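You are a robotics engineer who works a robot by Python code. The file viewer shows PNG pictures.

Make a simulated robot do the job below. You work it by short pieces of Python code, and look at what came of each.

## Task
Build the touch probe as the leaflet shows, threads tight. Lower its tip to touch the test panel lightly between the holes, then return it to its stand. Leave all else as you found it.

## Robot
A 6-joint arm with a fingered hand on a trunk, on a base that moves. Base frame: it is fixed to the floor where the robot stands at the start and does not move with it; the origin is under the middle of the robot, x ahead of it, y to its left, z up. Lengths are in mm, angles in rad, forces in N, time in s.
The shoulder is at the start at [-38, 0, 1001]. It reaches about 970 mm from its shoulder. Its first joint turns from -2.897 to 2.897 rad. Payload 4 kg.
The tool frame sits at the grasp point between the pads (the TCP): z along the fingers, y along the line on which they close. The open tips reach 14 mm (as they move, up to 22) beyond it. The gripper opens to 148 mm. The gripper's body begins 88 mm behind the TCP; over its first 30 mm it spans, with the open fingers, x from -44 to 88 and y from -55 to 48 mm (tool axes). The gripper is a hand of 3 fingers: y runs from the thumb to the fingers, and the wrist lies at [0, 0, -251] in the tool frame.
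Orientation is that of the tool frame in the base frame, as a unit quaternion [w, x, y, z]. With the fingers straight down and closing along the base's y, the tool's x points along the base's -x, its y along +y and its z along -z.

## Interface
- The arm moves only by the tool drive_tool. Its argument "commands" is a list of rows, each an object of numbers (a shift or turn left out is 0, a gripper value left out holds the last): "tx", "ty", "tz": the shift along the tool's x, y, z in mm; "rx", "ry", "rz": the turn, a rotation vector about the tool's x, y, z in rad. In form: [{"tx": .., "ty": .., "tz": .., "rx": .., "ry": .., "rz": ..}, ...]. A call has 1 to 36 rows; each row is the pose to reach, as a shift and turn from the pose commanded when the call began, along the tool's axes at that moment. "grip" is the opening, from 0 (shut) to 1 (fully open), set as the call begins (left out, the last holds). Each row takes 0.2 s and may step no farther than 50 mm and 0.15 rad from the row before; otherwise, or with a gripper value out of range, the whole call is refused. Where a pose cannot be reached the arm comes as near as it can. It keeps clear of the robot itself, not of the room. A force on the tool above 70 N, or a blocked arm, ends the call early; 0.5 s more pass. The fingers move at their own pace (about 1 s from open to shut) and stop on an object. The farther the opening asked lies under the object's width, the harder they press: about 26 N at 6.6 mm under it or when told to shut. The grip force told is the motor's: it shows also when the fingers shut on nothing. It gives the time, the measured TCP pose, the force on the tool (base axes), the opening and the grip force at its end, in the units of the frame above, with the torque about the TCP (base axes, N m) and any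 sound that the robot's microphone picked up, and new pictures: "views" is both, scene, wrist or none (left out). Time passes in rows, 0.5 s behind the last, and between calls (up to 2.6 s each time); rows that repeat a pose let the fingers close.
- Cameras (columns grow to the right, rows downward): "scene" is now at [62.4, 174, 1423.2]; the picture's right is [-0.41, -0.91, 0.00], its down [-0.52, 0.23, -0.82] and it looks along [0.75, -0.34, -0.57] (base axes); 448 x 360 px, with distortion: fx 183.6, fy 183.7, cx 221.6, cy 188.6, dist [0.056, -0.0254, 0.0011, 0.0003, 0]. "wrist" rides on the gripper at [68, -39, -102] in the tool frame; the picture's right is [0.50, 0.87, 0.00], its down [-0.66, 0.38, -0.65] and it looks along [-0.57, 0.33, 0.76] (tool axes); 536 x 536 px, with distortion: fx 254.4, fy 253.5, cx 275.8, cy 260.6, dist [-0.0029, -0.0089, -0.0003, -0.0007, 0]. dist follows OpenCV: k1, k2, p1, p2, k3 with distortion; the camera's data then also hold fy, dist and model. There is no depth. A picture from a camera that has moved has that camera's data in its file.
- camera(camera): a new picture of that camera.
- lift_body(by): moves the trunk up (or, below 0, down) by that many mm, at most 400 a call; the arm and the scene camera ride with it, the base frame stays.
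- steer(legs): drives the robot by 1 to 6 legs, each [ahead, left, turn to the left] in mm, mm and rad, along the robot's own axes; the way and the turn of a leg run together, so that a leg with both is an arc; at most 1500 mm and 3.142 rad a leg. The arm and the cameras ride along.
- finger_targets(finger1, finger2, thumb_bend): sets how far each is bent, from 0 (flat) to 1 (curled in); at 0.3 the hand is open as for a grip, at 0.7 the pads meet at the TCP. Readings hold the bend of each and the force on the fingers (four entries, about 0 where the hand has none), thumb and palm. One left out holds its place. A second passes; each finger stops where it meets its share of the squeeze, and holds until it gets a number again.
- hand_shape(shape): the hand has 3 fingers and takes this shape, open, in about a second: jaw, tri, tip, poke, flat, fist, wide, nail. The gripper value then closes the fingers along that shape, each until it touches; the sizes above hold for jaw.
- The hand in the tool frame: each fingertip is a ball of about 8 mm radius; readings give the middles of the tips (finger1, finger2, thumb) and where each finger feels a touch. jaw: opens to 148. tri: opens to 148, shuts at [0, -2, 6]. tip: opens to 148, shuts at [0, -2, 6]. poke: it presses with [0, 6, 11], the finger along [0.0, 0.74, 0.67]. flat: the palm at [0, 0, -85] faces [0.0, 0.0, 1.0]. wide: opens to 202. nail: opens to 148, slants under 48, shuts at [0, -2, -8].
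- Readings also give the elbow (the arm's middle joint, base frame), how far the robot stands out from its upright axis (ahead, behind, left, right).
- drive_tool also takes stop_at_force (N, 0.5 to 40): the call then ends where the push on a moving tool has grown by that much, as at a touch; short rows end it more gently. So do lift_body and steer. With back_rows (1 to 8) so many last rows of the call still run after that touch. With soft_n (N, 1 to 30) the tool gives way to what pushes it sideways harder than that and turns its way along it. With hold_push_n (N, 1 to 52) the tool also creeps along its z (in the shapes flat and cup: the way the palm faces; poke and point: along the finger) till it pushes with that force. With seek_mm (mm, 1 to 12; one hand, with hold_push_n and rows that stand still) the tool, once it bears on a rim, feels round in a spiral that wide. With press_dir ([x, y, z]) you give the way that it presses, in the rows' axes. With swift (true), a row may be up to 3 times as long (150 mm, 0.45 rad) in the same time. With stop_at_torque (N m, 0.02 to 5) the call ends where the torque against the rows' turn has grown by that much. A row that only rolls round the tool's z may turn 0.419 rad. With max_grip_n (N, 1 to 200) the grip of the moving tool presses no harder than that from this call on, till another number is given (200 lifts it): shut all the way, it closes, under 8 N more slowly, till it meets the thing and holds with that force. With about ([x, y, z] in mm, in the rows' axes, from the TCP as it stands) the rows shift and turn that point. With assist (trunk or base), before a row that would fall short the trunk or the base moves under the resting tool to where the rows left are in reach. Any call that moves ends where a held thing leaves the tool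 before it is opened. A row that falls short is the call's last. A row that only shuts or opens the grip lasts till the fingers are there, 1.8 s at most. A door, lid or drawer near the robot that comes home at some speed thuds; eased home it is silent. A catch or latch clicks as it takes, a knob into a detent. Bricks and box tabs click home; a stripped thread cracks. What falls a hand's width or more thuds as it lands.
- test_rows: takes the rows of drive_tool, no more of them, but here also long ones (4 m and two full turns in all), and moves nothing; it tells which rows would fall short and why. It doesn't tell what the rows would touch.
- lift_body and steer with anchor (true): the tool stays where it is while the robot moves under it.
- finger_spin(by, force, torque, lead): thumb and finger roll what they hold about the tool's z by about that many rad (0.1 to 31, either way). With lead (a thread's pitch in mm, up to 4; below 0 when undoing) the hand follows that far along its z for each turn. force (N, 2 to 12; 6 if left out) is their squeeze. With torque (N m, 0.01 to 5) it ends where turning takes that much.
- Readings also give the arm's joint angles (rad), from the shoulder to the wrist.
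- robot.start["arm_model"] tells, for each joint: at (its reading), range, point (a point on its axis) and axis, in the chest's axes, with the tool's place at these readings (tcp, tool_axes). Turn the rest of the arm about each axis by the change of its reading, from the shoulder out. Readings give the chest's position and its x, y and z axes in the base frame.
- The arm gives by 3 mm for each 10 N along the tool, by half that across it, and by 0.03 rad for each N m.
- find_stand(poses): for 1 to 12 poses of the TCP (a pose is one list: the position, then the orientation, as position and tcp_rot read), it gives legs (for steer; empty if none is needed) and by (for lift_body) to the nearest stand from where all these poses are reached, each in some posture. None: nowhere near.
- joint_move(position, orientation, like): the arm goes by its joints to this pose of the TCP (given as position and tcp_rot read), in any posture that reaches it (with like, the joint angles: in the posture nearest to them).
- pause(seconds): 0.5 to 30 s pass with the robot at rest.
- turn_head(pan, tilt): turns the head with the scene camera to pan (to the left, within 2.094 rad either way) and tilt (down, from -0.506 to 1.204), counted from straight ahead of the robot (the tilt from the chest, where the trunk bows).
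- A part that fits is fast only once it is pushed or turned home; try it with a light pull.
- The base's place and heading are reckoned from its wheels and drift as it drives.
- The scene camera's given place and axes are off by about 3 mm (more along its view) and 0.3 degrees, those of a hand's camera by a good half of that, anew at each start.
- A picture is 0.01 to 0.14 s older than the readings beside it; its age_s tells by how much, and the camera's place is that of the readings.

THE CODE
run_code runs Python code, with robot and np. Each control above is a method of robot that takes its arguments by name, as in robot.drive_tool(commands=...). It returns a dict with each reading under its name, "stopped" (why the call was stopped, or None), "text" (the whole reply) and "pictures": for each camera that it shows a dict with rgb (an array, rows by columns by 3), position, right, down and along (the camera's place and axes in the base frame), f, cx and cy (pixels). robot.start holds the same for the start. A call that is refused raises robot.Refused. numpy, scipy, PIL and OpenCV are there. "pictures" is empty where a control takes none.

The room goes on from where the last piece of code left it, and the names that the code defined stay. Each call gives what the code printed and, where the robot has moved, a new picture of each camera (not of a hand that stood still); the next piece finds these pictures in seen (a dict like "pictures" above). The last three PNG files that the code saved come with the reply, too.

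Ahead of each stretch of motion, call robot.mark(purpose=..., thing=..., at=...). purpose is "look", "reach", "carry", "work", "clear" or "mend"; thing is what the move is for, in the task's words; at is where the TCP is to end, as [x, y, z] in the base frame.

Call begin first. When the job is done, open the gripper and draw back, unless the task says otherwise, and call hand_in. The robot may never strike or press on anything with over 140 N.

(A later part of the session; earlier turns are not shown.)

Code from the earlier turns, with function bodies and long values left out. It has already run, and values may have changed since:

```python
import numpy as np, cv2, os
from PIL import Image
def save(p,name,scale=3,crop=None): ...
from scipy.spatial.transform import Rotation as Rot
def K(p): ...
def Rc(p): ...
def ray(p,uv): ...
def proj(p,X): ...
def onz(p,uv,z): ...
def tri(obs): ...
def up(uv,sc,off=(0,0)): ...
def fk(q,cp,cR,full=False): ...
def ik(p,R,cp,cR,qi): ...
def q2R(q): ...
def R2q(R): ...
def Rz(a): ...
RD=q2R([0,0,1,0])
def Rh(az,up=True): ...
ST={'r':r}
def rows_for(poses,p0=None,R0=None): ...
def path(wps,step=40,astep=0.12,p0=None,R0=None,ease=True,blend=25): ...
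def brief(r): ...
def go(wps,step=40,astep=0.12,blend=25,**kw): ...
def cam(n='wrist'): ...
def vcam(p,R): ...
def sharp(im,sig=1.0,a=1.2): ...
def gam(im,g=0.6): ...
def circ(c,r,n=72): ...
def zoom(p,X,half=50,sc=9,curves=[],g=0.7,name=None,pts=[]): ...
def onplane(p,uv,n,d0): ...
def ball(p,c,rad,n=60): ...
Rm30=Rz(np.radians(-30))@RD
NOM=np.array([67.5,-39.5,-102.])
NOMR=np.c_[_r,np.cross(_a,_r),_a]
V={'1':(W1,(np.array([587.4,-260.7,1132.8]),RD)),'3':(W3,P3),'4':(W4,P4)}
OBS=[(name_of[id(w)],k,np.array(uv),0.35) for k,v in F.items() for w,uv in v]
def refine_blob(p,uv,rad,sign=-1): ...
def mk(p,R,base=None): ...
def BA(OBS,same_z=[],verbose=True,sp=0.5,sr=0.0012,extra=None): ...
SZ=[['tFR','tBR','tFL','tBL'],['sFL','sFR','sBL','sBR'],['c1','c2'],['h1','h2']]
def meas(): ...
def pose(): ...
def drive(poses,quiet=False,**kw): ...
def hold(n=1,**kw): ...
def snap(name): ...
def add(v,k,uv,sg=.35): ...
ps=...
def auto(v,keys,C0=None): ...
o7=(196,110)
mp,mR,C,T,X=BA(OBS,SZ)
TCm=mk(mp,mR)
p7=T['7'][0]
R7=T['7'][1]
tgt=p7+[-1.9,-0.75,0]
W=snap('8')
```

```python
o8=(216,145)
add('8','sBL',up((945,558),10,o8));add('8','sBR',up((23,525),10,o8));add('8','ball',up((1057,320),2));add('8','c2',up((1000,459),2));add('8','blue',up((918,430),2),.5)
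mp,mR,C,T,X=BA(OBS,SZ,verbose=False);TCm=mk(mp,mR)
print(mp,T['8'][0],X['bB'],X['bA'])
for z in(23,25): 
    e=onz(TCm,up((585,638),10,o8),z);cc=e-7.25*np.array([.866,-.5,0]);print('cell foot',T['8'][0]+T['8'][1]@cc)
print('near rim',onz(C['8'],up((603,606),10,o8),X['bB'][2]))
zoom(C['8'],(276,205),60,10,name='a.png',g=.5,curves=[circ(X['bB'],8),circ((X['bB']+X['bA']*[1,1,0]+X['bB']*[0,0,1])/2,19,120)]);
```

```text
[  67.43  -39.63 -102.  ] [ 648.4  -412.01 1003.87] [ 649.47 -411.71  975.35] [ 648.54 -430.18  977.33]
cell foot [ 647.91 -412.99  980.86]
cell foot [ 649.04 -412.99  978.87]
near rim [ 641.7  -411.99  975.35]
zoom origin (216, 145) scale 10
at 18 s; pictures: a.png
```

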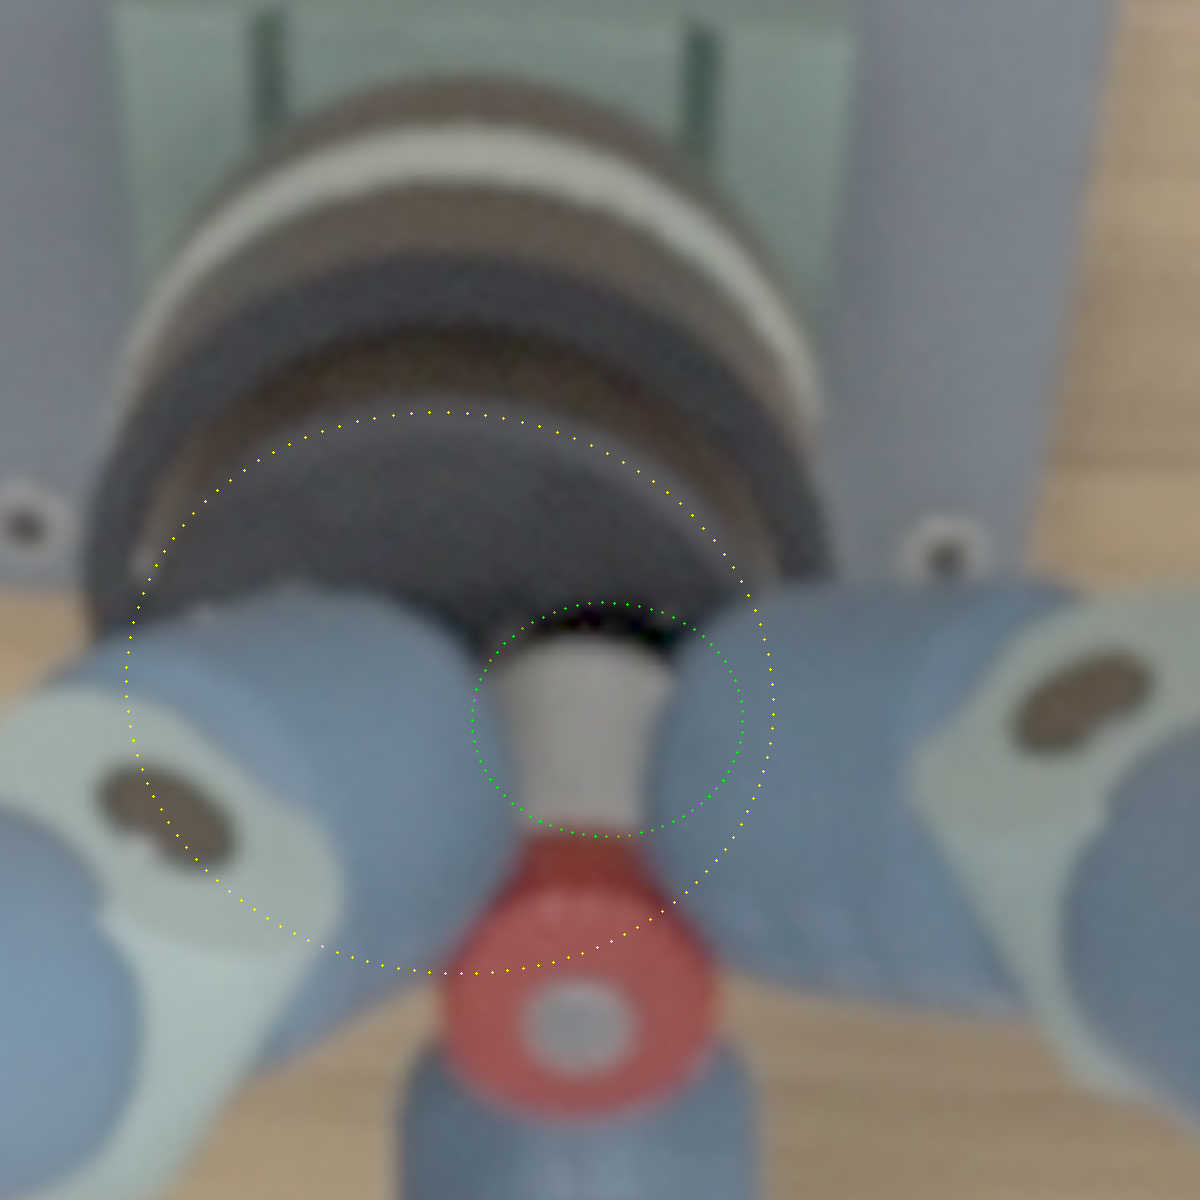

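```python
ST['cmd']=(T['8'][0].copy(),Rm30)
p=T['8'][0]+[0.8,1.2,0]
ps=[(np.r_[p[:2],z],Rm30) for z in [1003,1002,1001,1000,999,998,996.5,995,993.5,992,991]]
r=drive(ps,stop_at_force=3,views='wrist')
W=snap('9');zoom(W,(276,205),60,10,name='a.png',g=.5);
```

```text
t 20.5 pos [648.7, -411.5, 992.1] rot [0.0, 0.256, 0.967, 0.0] F [-0.2, 0.6, 0.0] M [0.0, 0.03, 0.01] w 10.1 gf 10.2 stopped None
   ff [8.8, 9.8, 0.1, 0.0, 9.2, 0.1] tips [[11.0, 6.1, 6.0], [-10.0, 4.9, 6.3], [0.5, -13.2, 5.2]] q [0.274, 0.375, 0.0, 1.265, 0.058, 1.307, -1.333]
   > touch: [[5.7, 2.9, 5.9], [-7.2, 3.1, 6.2], [0.3, -6.1, 5.7]]
   > joints allow a turn about the tool's z of: [4.189, -1.571]
   meas-cmd [-0.5  -0.69  1.1 ] [0. 0. 6.]
zoom origin (216, 145) scale 10
at 21 s; pictures: scene, wrist, a.png
```

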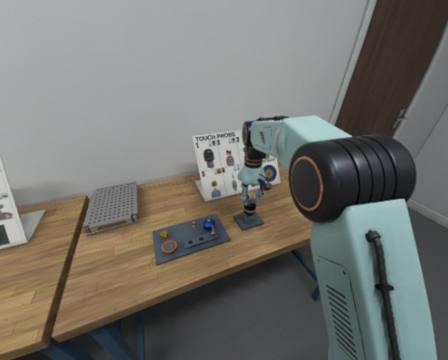

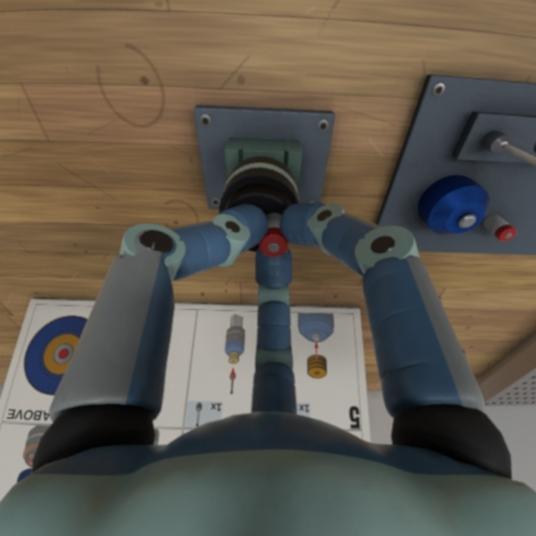

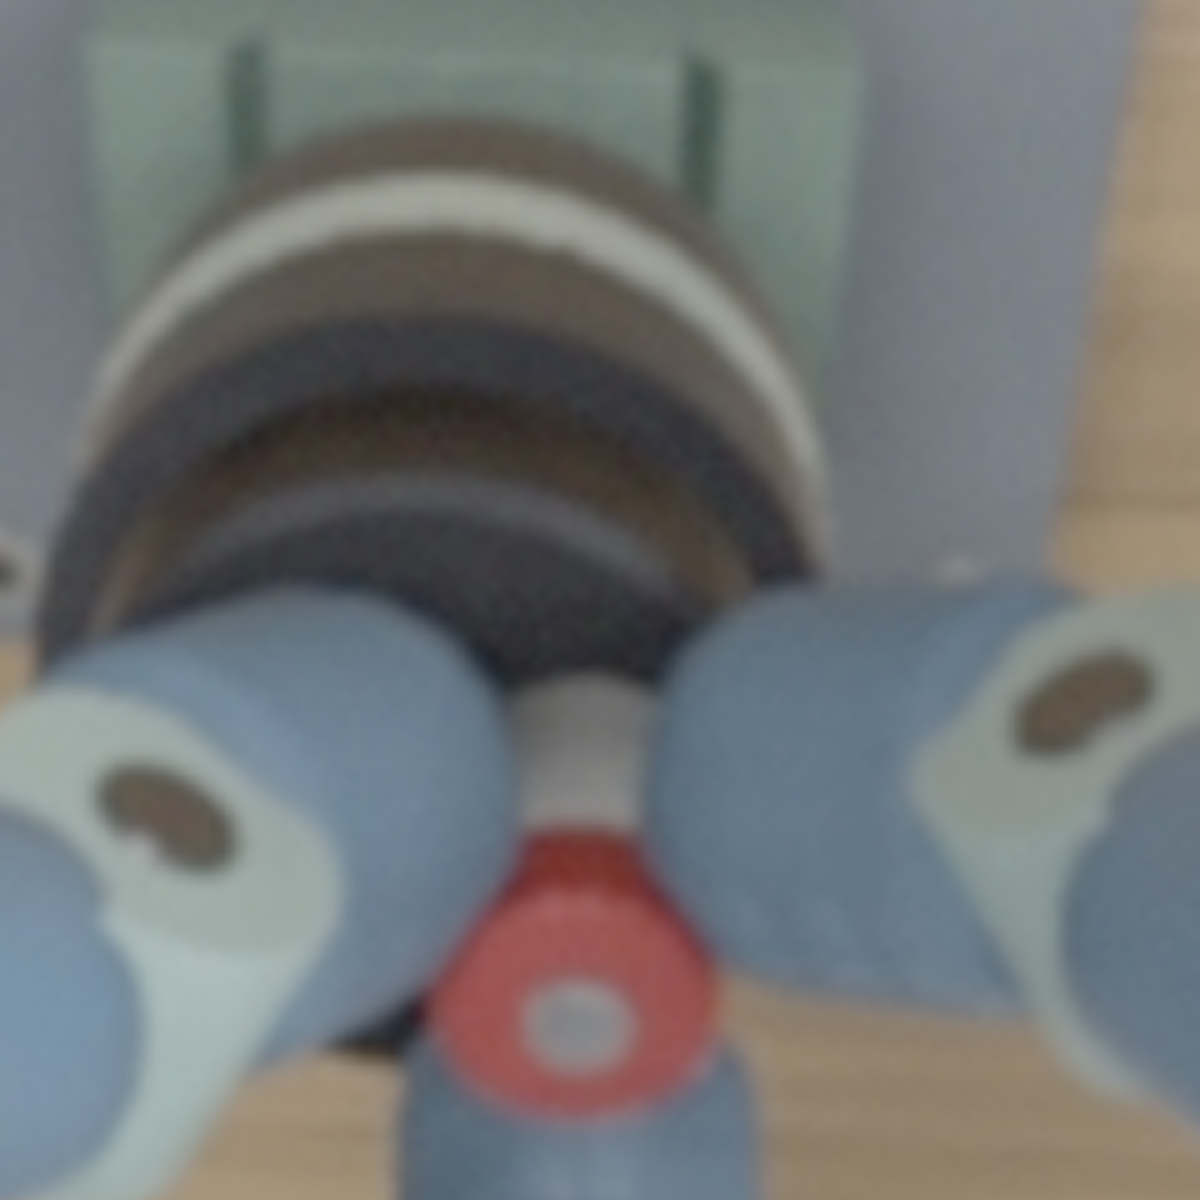

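```python
robot.mark(purpose='clear',thing='first cell',at=[649.5,-411,1035])
p=pose()[0]
r=drive([pose(),pose()]+path([(np.r_[p[:2],1035],Rm30)],step=25),grip=0.19,views='wrist')
W=snap('10');auto('10',['sFL','sFR','sBL','sBR','tFR'])
zoom(W,(266,180),50,12,name='a.png',g=.5);
```

```text
t 22.5 pos [649.9, -413.0, 1036.2] rot [0.001, 0.256, 0.967, 0.0] F [-0.3, -0.1, -0.3] M [0.0, -0.02, 0.02] w 28.8 gf 0.0 stopped None
   ff [0.0, 0.0, 0.0, 0.0, 0.0, 0.1] tips [[19.5, 10.5, 6.2], [-18.3, 10.7, 5.6], [0.0, -21.6, 6.3]] q [0.279, 0.368, 0.0, 1.154, 0.056, 1.428, -1.332]
   > joints allow a turn about the tool's z of: [4.189, -1.571]
   meas-cmd [ 0.7  -2.19  1.2 ] [-0.52 -1.93  6.  ]
10 sFL [316.92 110.95] [0.19 0.77]
10 sFR [216.25 106.38] [-0.46  0.92]
10 sBL [307.49 183.08] [0.05 1.07]
10 sBR [223.45 179.96] [-0.12  0.97]
10 tFR [414.75  79.63] [0.37 0.53]
zoom origin (216, 130) scale 12
at 23 s; pictures: scene, wrist, a.png
```

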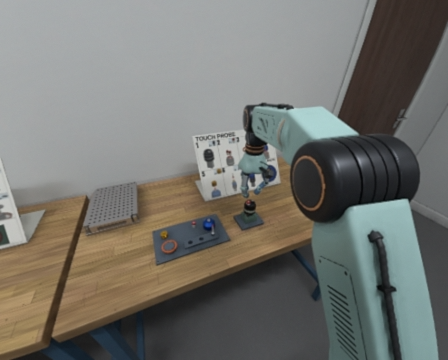

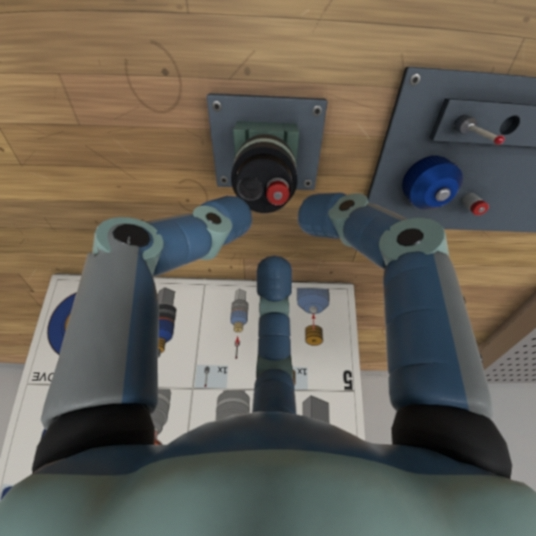

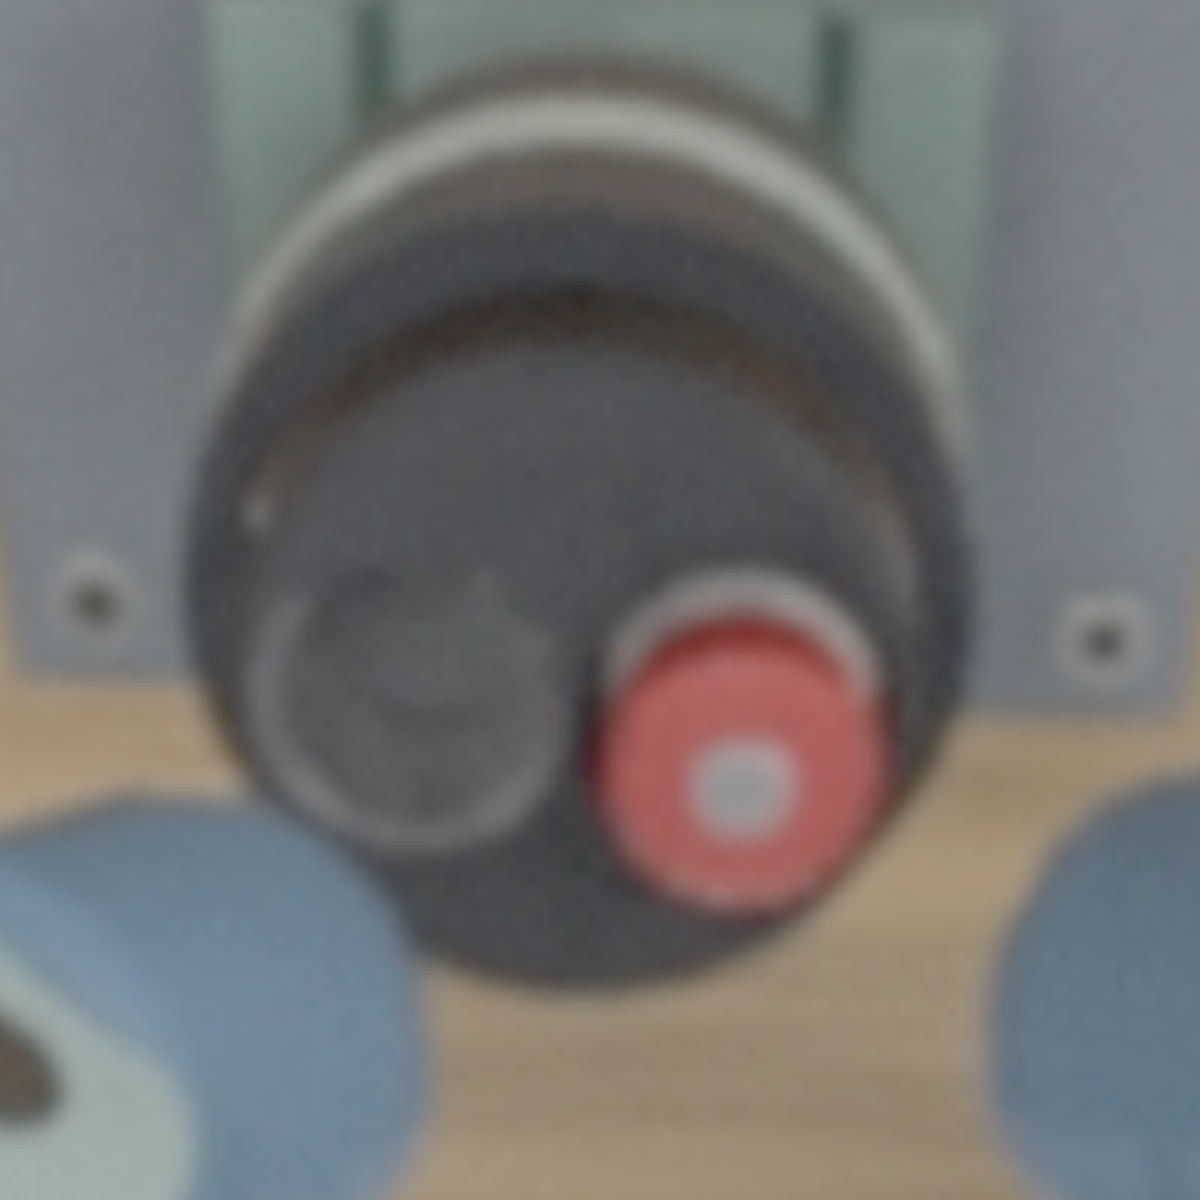

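```python
o10=(216,130)
add('10','bA',up((408,700),12,o10),.8)
add('10','c2',(481.0,208.3),.7)
mp,mR,C,T,X=BA(OBS,SZ,verbose=False);print(T['10'][0],X['c2'],X['bA'])
for z in (984,986,988): print(onz(C['10'],up((743,790),12,o10),z))
def Ry(d): return Rz(np.radians(d))@RD
ST['cmd']=(pose()[0],Rz(0.005)@pose()[1])
robot.mark(purpose='reach',thing='second cell',at=[700.3,-205.3,911])
ps=path([([690,-260,1030],Ry(10)),([700.3,-205.3,1000],Ry(25)),([700.3,-205.3,935],Ry(25))],step=35)
r=drive(ps+[ps[-1]],views='wrist')
W=snap('11');zoom(W,(276,225),60,10,name='a.png',g=.7);save(W,'b.png',2)
```

```text
[ 650.64 -412.71 1036.11] [ 700.   -204.94  912.08] [ 648.49 -430.15  977.27]
[ 649.9  -411.43  984.  ]
[ 648.89 -411.46  986.  ]
[ 647.87 -411.49  988.  ]
t 25.3 pos [699.4, -206.4, 935.8] rot [-0.001, -0.212, 0.977, -0.001] F [-0.1, -0.3, 0.7] M [0.0, 0.0, -0.02] w 28.8 gf 0.0 stopped None
   ff [0.0, 0.1, 0.0, 0.0, 0.0, 0.0] tips [[19.5, 10.5, 6.2], [-18.3, 10.7, 5.6], [0.0, -21.6, 6.3]] q [-0.117, 0.518, 0.0, 1.173, -0.026, 1.255, -1.876]
   > joints allow a turn about the tool's z of: [4.887, -1.047]
   meas-cmd [-0.9 -1.1  0.8] [-2.39  1.52 -8.98]
zoom origin (216, 165) scale 10
at 25 s; pictures: scene, wrist, a.png, b.png
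```

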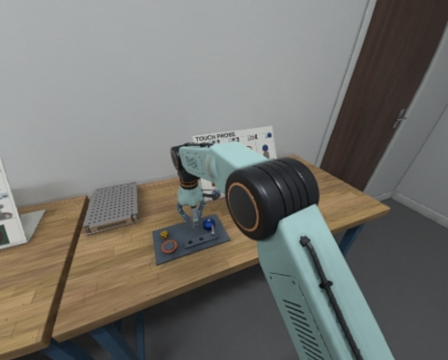

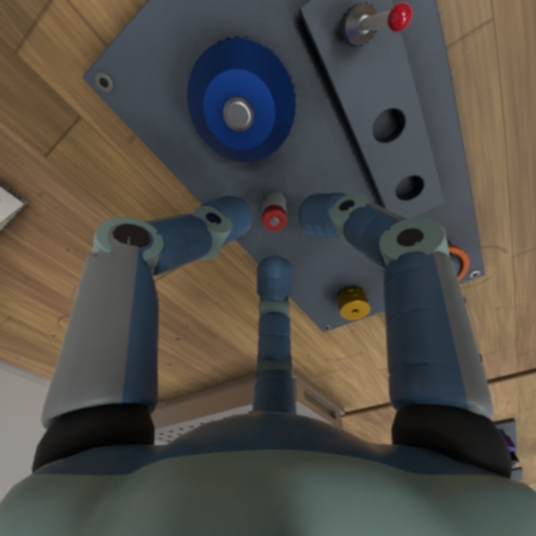

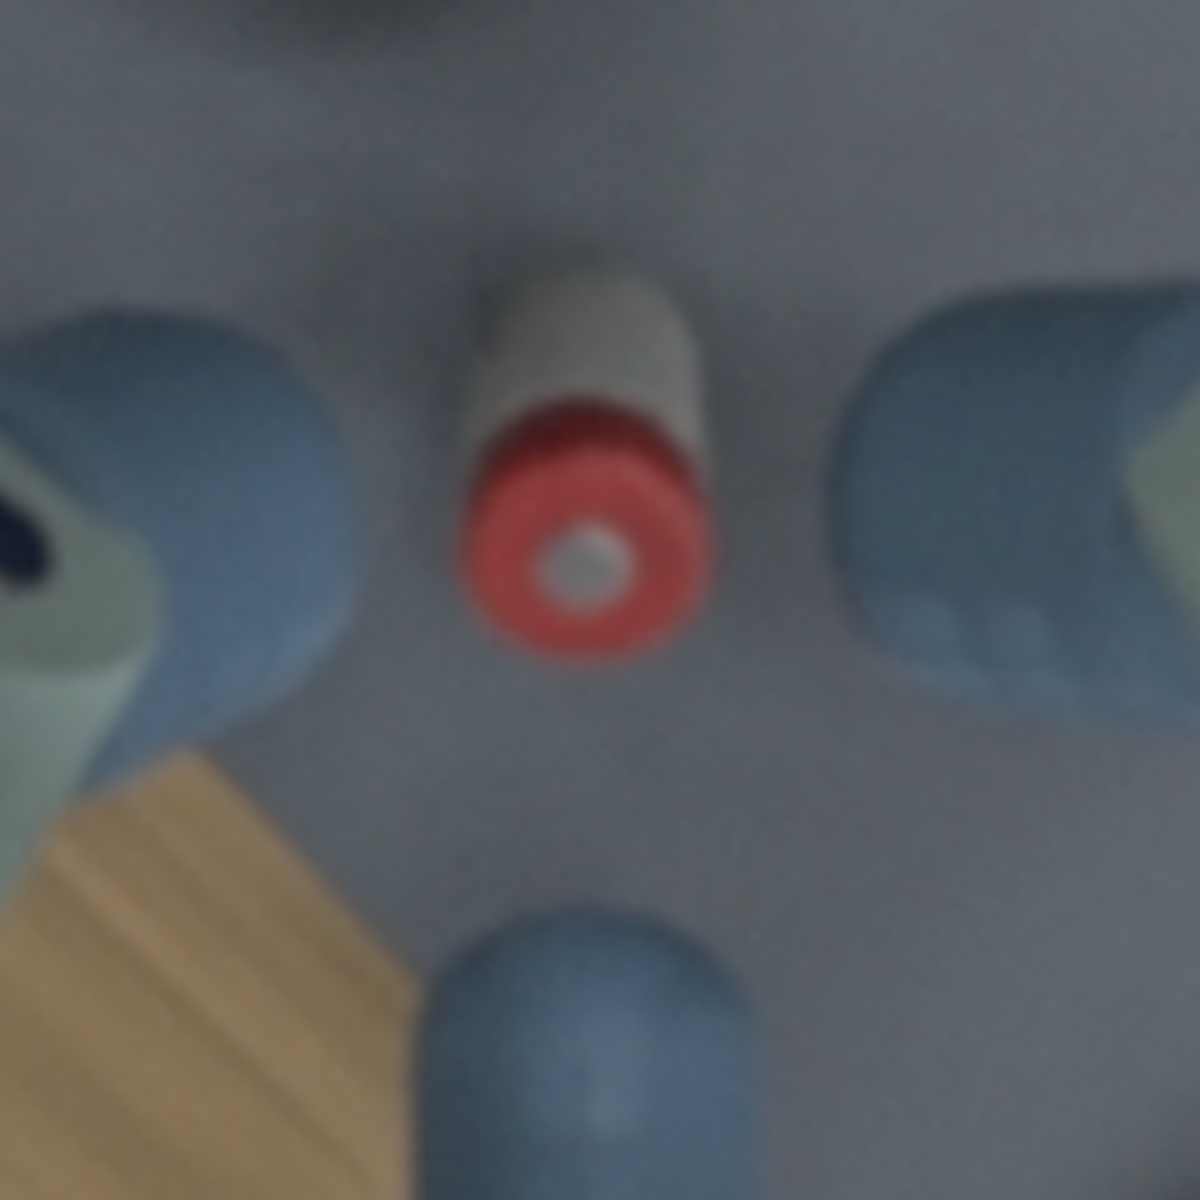

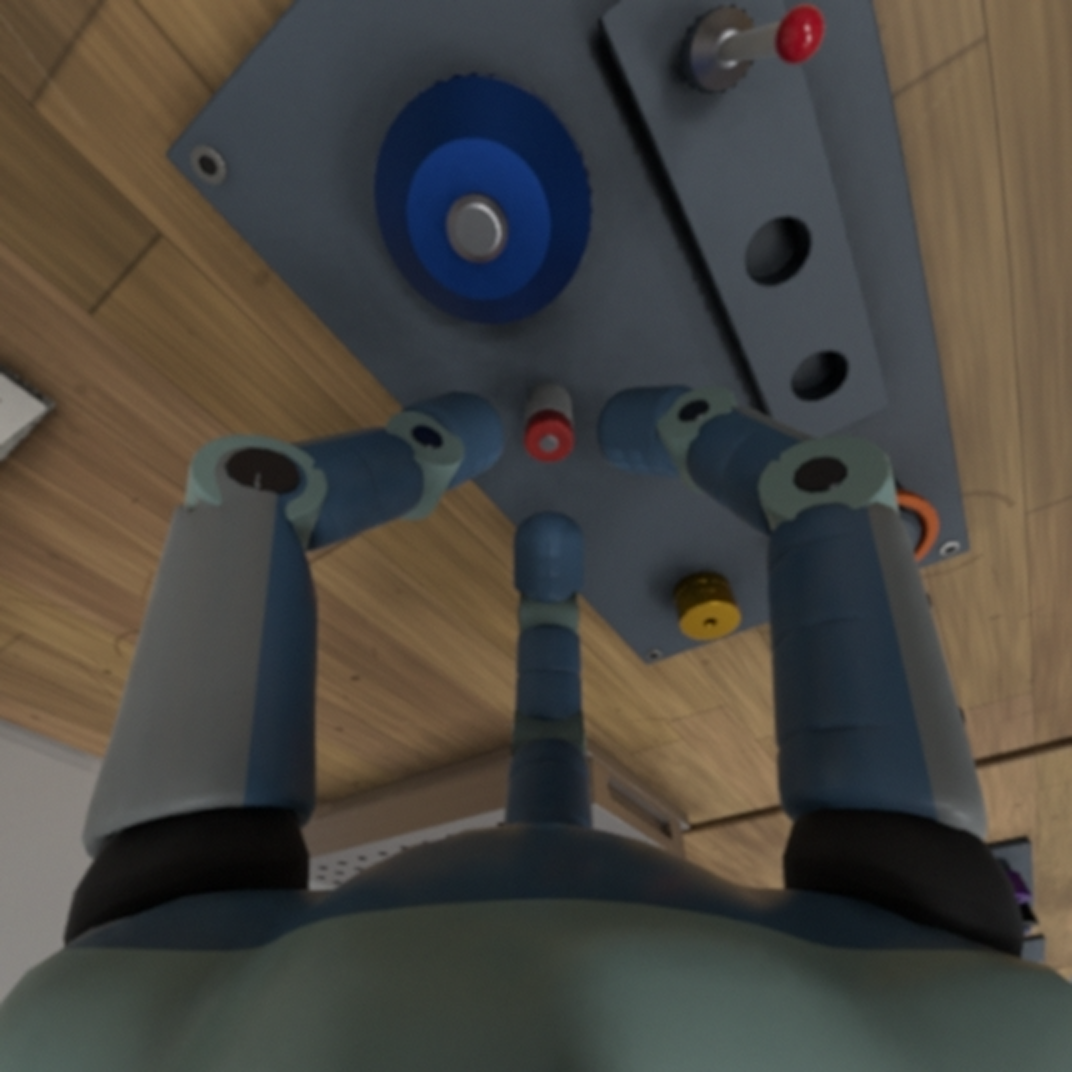

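```python
auto('11',['tBR','tFL','tBL'])
add('11','c2',up((587,567),10,(216,165)));add('11','blue',up((476,229),2),.5);add('11','ball',up((800,34),2),.6);add('11','h2',up((778,250),2),.5);add('11','h1',up((820,375),2),.5)
add('11','brass',up((710,622),2));add('1','brass',up((704,765),5,(190,95)))
mp,mR,C,T,X=BA(OBS,SZ);TCm=mk(mp,mR)
print('cell in tool',T['11'][1].T@(X['c2']-T['11'][0]))
```

```text
11 tBR [103.21  82.19] [-2.47 -2.21]
11 tFL [474.67 274.78] [-0.94 -0.06]
11 tBL [326.21 327.46] [-2.15  0.15]
cost 43.88257644061611 mount [  66.65  -39.09 -102.  ] [-3.41  3.12  0.65]
1 [ 0.37 -0.24  0.04  0.11 -0.87 -1.47] tcp [ 587.28 -261.19 1133.26]
3 [-0.32 -0.25  0.39  1.23 -0.79  0.16] tcp [ 641.52 -400.31 1045.16]
4 [-0.09 -0.45 -0.4  -0.06  0.56  0.96] tcp [ 684.07 -171.11  946.05]
5 [ 0.26  0.12 -0.2   0.11 -0.1  -0.07] tcp [ 682.12 -165.72  907.58]
6 [ 0. -0. -0.  0. -0.  0.] tcp [ 681.72 -168.42  911.57]
7 [-0.18  0.59  0.31  0.4   1.08  0.09] tcp [ 651.28 -409.73 1024.32]
8 [-0.03 -0.33  0.31 -0.51 -0.11  0.26] tcp [ 648.33 -411.96 1004.04]
9 [ 0. -0.  0. -0.  0.  0.] tcp [ 648.9  -411.02  992.35]
10 [ 0.13  0.21 -0.4   0.2   0.11 -0.63] tcp [ 650.62 -412.6  1036.13]
11 [-0.13  0.38 -0.06 -0.09  0.06  0.81] tcp [ 699.   -205.87  935.57]
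bA [ 649.17 -430.18  977.57] [('1', [-0.1, 0.2]), ('3', [0.2, -0.4]), ('7', [-0.1, 0.5]), ('10', [0.0, 0.7])]
bB [ 650.18 -411.72  975.61] [('1', [0.2, -0.3]), ('3', [0.1, -0.1]), ('7', [-0.1, 0.4])]
ball [ 625.04 -254.59  947.46] [('1', [-0.1, -0.5]), ('4', [0.1, 0.2]), ('7', [-0.0, 0.1]), ('8', [0.1, -0.0]), ('11', [0.2, -0.3])]
blue [ 679.46 -259.59  923.43] [('1', [-0.0, -0.0]), ('3', [-0.2, -0.6]), ('4', [0.1, 0.3]), ('5', [-0.5, -1.8]), ('7', [0.1, 0.2]), ('8', [0.6, 0.3]), ('11', [-0.1, 0.1])]
brass [699.26 -92.19 905.53] [('11', [0.1, -0.1]), ('1', [-0.0, 0.2])]
c1 [ 681.83 -168.33  912.09] [('1', [-0.0, 0.3]), ('3', [0.7, 1.0]), ('4', [-0.3, -0.2]), ('5', [-0.0, 0.2])]
c2 [ 700.81 -205.16  912.14] [('1', [-0.0, -0.3]), ('3', [0.8, 0.5]), ('5', [0.2, -0.3]), ('7', [-0.1, -0.1]), ('8', [-0.3, -0.1]), ('10', [-0.4, 0.7]), ('11', [-0.2, 0.0])]
h1 [ 627.76 -169.32  896.2 ] [('1', [0.1, -0.2]), ('4', [-0.3, -0.2]), ('5', [0.1, 0.1]), ('11', [-0.2, 0.5])]
h2 [ 626.39 -209.51  896.2 ] [('1', [0.3, -0.1]), ('4', [0.0, -0.3]), ('5', [-0.1, 0.2]), ('7', [-0.3, -0.4]), ('11', [-0.2, 0.6])]
sBL [ 683.18 -380.12  892.47] [('1', [-0.0, 0.0]), ('3', [-0.1, 0.3]), ('7', [0.0, -0.1]), ('8', [-0.1, 0.1]), ('10', [0.0, -0.3])]
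sBR [ 680.47 -464.62  892.47] [('3', [-0.0, -0.3]), ('7', [0.1, 0.0]), ('8', [-0.0, 0.4]), ('10', [0.1, -0.1])]
sFL [ 619.01 -377.8   892.47] [('1', [0.0, 0.2]), ('3', [0.0, 0.1]), ('7', [0.1, -0.1]), ('8', [-0.2, -0.1]), ('10', [-0.1, -0.0])]
sFR [ 616.09 -462.16  892.47] [('1', [-0.3, 0.0]), ('3', [-0.5, 0.2]), ('7', [0.1, -0.2]), ('8', [0.0, -0.2]), ('10', [0.3, -0.1])]
tBL [739.25 -61.3  888.68] [('1', [-0.4, 0.4]), ('11', [0.2, -0.1])]
tBR [ 730.51 -305.33  888.69] [('1', [0.2, -0.1]), ('3', [-0.4, -0.2]), ('5', [0.0, 0.2]), ('11', [0.1, -0.0])]
tFL [604.71 -55.91 888.67] [('1', [-0.4, 0.7]), ('4', [0.1, 0.0]), ('11', [0.2, -0.4])]
tFR [ 596.53 -300.65  888.68] [('1', [0.0, -0.0]), ('3', [-0.4, 0.1]), ('7', [0.3, -0.2]), ('8', [-0.1, -0.0]), ('10', [-0.1, 0.1])]
cell in tool [-2.01 -0.09 23.43]
at 25 s; pictures: none, as the robot has not moved
```

```python
r=go([([700.9,-205.0,911.5],Ry(25))],step=12,views='wrist')
W=r['pictures']['wrist'];a=zoom(W,(276,240),40,10)
off=onz(TCm,(276,246),0)
m=meas()[0]
if np.linalg.norm(m[:2]-X['c2'][:2])<2.5:
    r=hold(1,grip=0,max_grip_n=10,views='wrist')
    b=zoom(r['pictures']['wrist'],(276,240),40,10);Image.fromarray(np.hstack([a,b])).save('a.png')
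else: Image.fromarray(a).save('a.png')
```

```text
t 26.2 pos [700.4, -206.1, 912.4] rot [-0.001, -0.212, 0.977, -0.001] F [0.2, -0.4, -0.8] M [-0.01, 0.02, 0.0] w 28.8 gf 0.1 stopped None
   ff [0.1, 0.0, 0.1, 0.0, 0.0, 0.1] tips [[19.5, 10.5, 6.2], [-18.3, 10.7, 5.6], [0.0, -21.6, 6.3]] q [-0.115, 0.541, 0.0, 1.203, -0.026, 1.204, -1.874]
   > joints allow a turn about the tool's z of: [4.887, -1.047]
   meas-cmd [-0.5 -1.1  0.9] [-2.39  1.52 -8.98]
zoom origin (236, 200) scale 10
t 27.5 pos [700.7, -205.9, 912.2] rot [-0.001, -0.212, 0.977, -0.001] F [0.7, -0.4, 0.6] M [-0.02, -0.02, 0.01] w 11.5 gf 10.6 stopped None
   ff [7.8, 7.6, 0.0, 0.1, 7.4, 0.0] tips [[11.6, 6.1, 5.7], [-10.9, 5.7, 6.4], [-0.3, -13.0, 5.0]] q [-0.115, 0.541, 0.0, 1.203, -0.026, 1.204, -1.874]
   > mean force: [0.03, 0.14, 0.37]
   > touch: [[6.9, 2.8, 5.1], [-5.8, 2.9, 6.1], [-0.5, -6.3, 5.6]]
   > joints allow a turn about the tool's z of: [4.887, -1.047]
   meas-cmd [-0.2 -0.9  0.7] [-2.39  1.52 -8.98]
zoom origin (236, 200) scale 10
at 28 s; pictures: scene, wrist, a.png
```

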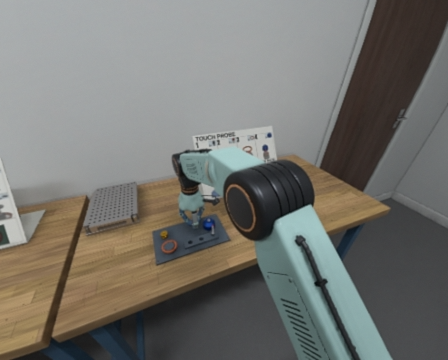

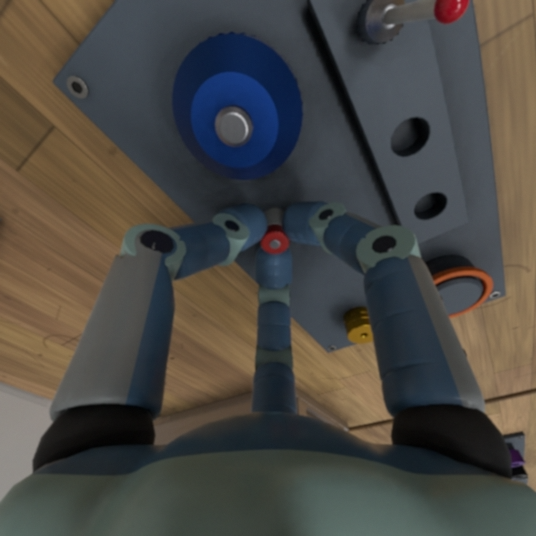

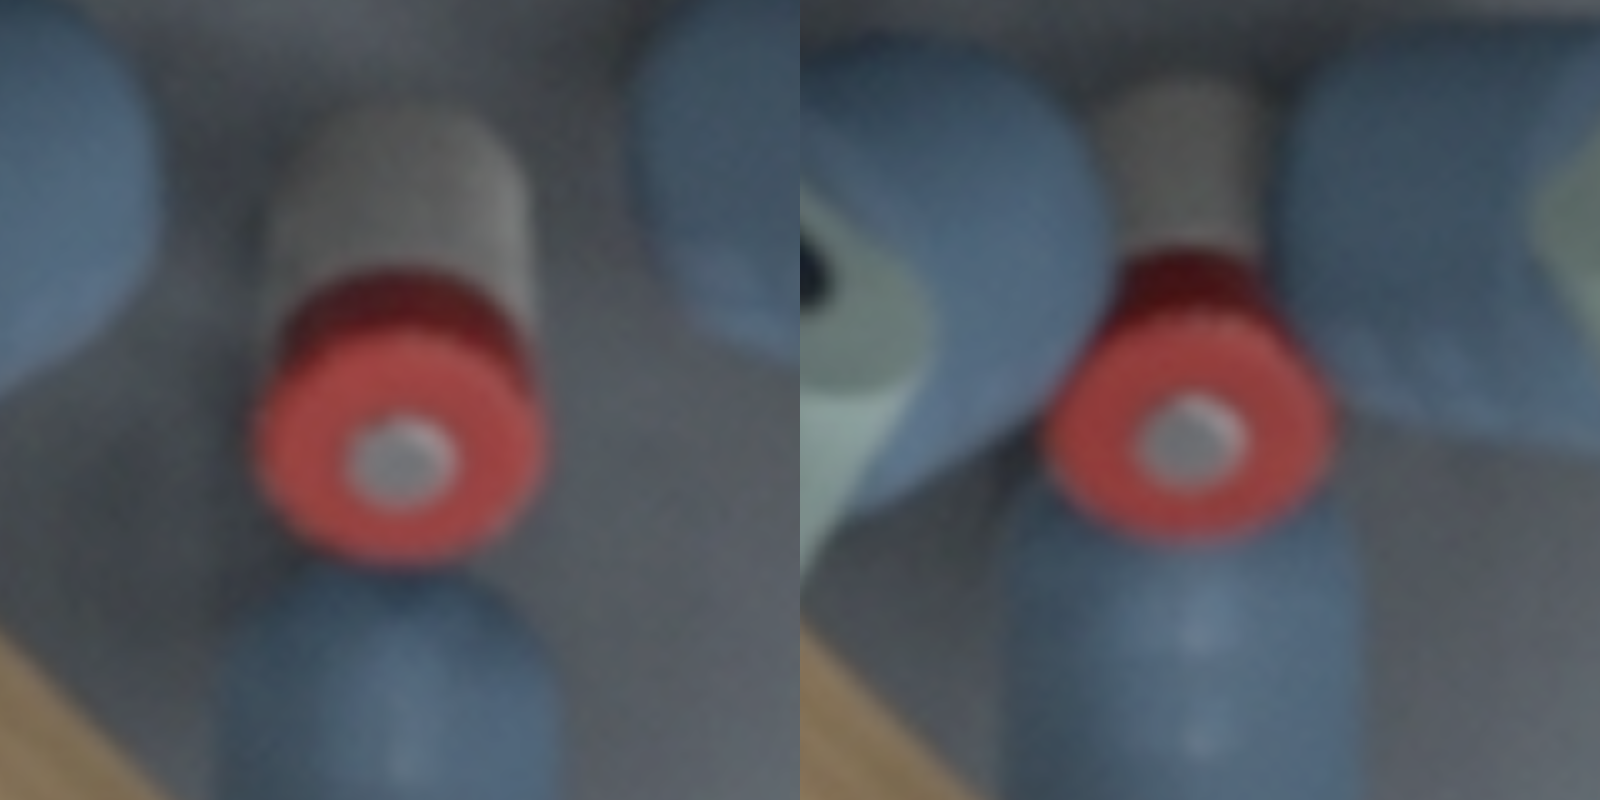

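```python
robot.mark(purpose='carry',thing='second cell',at=[649.2,-430.2,994])
ST['cmd']=(pose()[0]+[-.3,-.7,.5],Rz(-0.004)@pose()[1])
ps=path([([700.6,-205.7,985],Ry(25)),([665,-360,1045],Ry(3)),([649.2,-430.2,1042],Ry(-3)),([649.2,-430.2,1020],Ry(-3))],step=35,blend=18)
ps+=[(np.array([649.2,-430.2,z]),Ry(-3)) for z in(1013,1009,1008)]
r=drive(ps,views='wrist')
W=snap('12');auto('12',['sFL','sFR']);zoom(W,(276,205),60,10,name='a.png',g=.5);save(W,'b.png',2)
```

```text
t 30.6 pos [650.6, -431.7, 1008.0] rot [-0.002, 0.025, 1.0, -0.002] F [0.5, 0.6, -0.3] M [0.02, 0.01, 0.0] w 11.8 gf 10.3 stopped None
   ff [8.8, 8.4, 0.0, 0.1, 9.0, 0.0] tips [[10.5, 6.4, 4.5], [-10.8, 5.8, 4.8], [-0.3, -13.0, 5.0]] q [0.307, 0.394, 0.0, 1.194, 0.058, 1.367, -1.836]
   > touch: [[6.9, 2.5, 5.1], [-6.0, 2.9, 5.2], [0.2, -6.7, 4.9]]
   > joints allow a turn about the tool's z of: [4.712, -1.047]
   meas-cmd [ 1.4 -1.5  0. ] [-3.89  4.1   2.37]
12 sFL [349.17 158.43] [0.28 1.32]
12 sFR [259.65 101.45] [0.52 1.41]
zoom origin (216, 145) scale 10
at 31 s; pictures: scene, wrist, a.png, b.png
```

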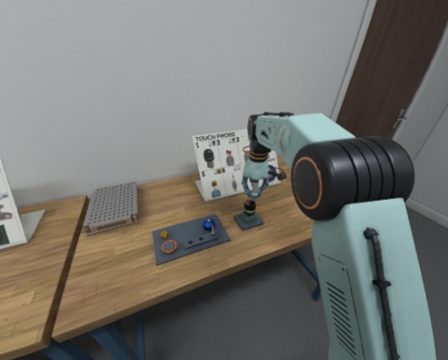

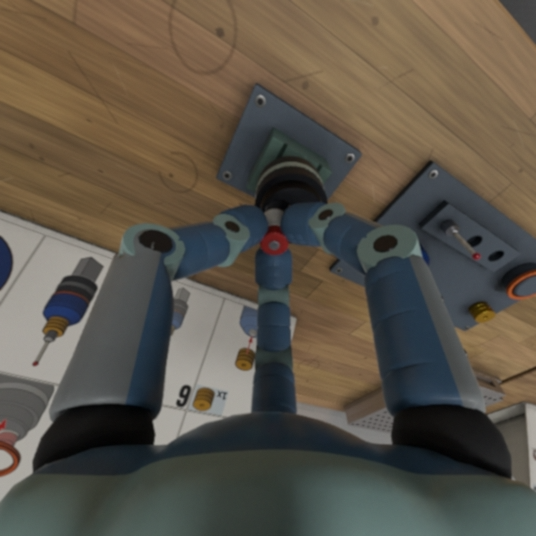

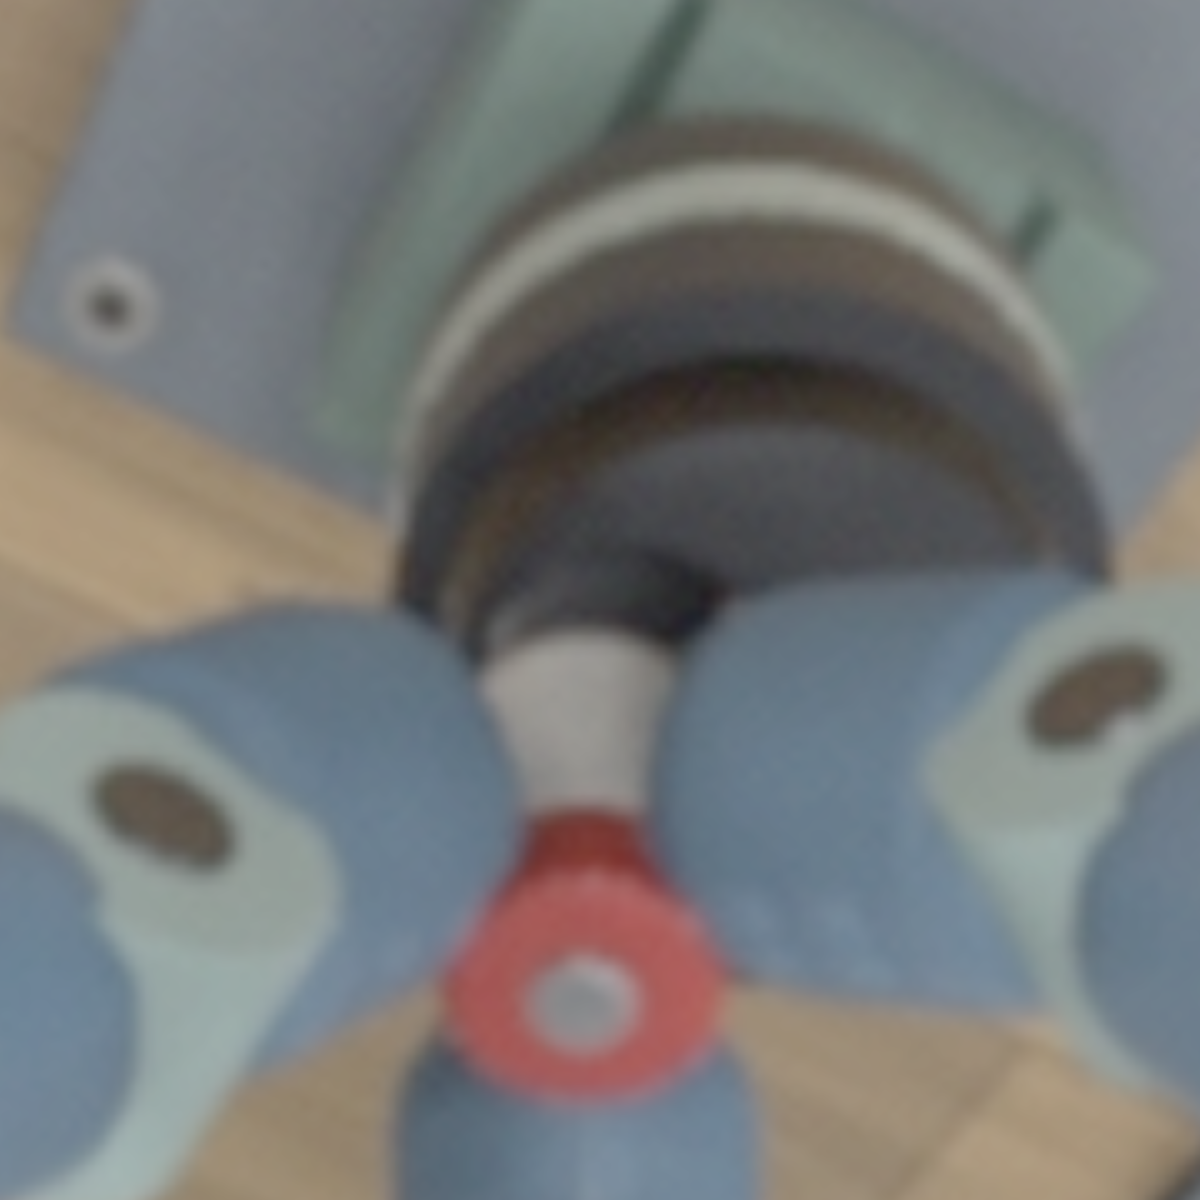

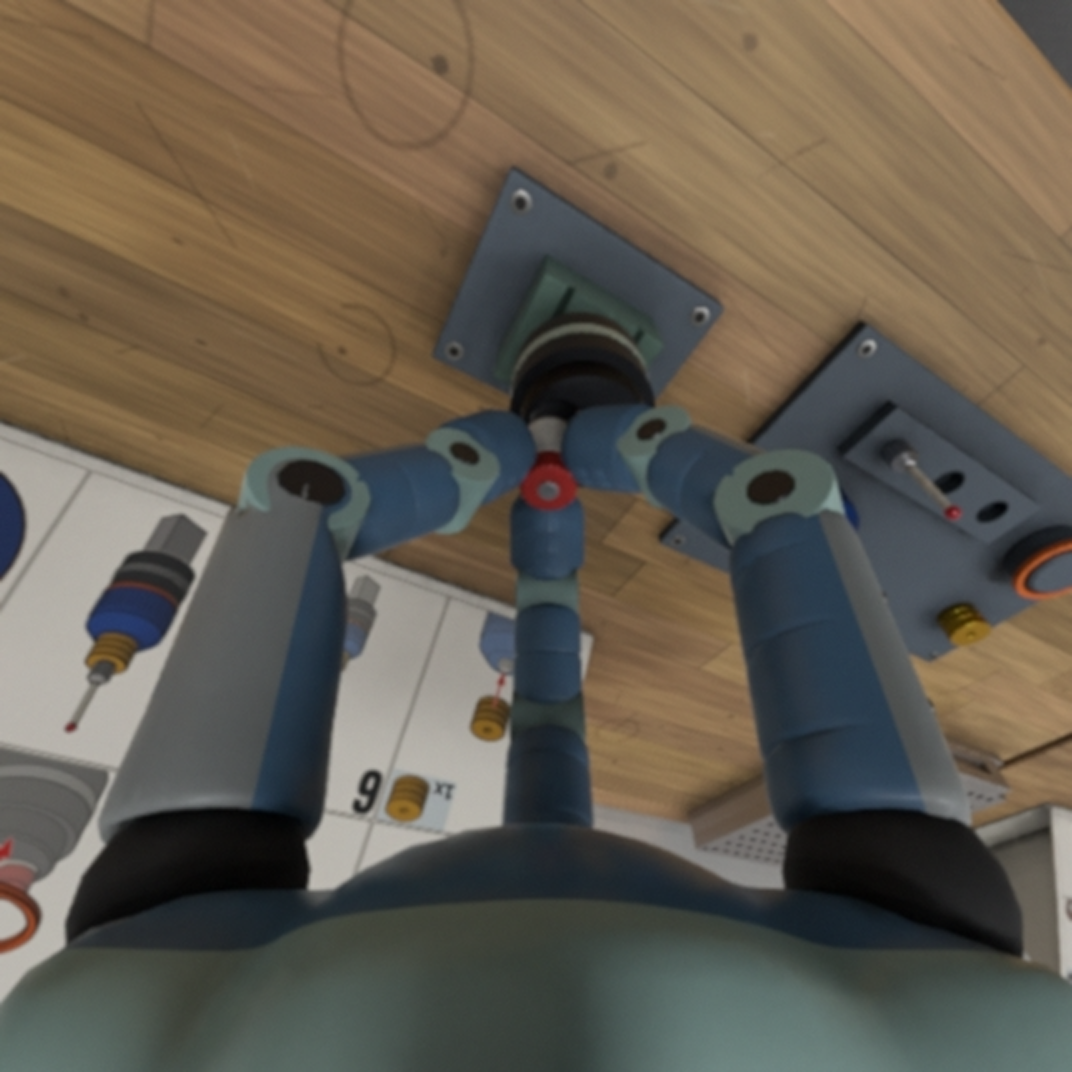

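```python
auto('12',['sBR','tFR','tBR'])
add('12','ball',up((954,514),2));add('12','h1',up((992,511),2),.5)
mp,mR,C,T,X=BA(OBS,SZ,verbose=False);TCm=mk(mp,mR)
print(mp,T['12'][0],'A',X['bA'],'B',X['bB'])
from scipy.ndimage import map_coordinates
def edgepts(c,cen,rad,angs,sign,rng=3.0,chan=None,minc=0.0):
    im=c['rgb'].astype(float); g=(im**0.6).mean(2) if chan is None else im@np.array(chan,float)
    out=[]
    for a in angs:
        P0=np.array(cen)+rad*np.array([np.cos(a),np.sin(a),0]);tg=np.array([-np.sin(a),np.cos(a),0])
        u=proj(c,[P0,P0+tg*.5,cen]);t=u[1]-u[0];t/=np.linalg.norm(t);n=np.array([t[1],-t[0]])
        if n@(u[0]-u[2])<0:n=-n
        ss=np.arange(-rng-1,rng+1.01,.25)
        pr=np.mean([map_coordinates(g,((u[0]+t*k)[None]+ss[:,None]*n)[:,::-1].T,order=3 if False else 1) for k in(-1.5,-.75,0,.75,1.5)],0)
        d=(pr[8:]-pr[:-8])*sign;sm=ss[4:-4];i=d.argmax()
        if 0<i<len(d)-1 and d[i]>minc:
            w=np.clip(d-0.6*d[i],0,None);w[abs(sm-sm[i])>1.5]=0
            out.append(u[0]+n*(w@sm/w.sum()))
    return np.array(out)
def cres(c,pts,cen,rad):
    if len(pts)==0: return np.zeros(0)
    q=cv2.undistortPoints(pts[:,None,:].astype(float),K(c),np.array(c['dist'],float))[:,0];d=np.c_[q,np.ones(len(q))]@Rc(c).T
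    Xp=c['position']+d*((cen[2]-c['position'][2])/d[:,2])[:,None]
    return np.linalg.norm(Xp[:,:2]-cen[:2],axis=1)-rad
def near(c,cen,span,n=25):
    a0=np.arctan2(*(c['position']-np.array(cen))[[1,0]]);return a0+np.radians(np.linspace(-span,span,n))
bc=np.array([649.6,-421])
for v in ['10','12']:
    zoom(C[v],np.r_[bc,965],55,8,g=.5,curves=[circ(np.r_[bc,975.6],20),circ(np.r_[bc,965],24),circ(np.r_[bc,952],24),circ(np.r_[bc,944],24)],name='ab'[v=='12']+'.png')
```

```text
12 sBR [226.49 175.41] [0.66 0.97]
12 tFR [432.55 174.67] [-0.14  1.33]
12 tBR [338.26 270.41] [-0.45  1.14]
[  66.64  -38.92 -101.97] [ 649.85 -431.43 1008.15] A [ 649.17 -429.98  977.68] B [ 650.19 -411.54  975.68]
zoom origin (208, 126) scale 8
zoom origin (235, 153) scale 8
at 31 s; pictures: a.png, b.png
```

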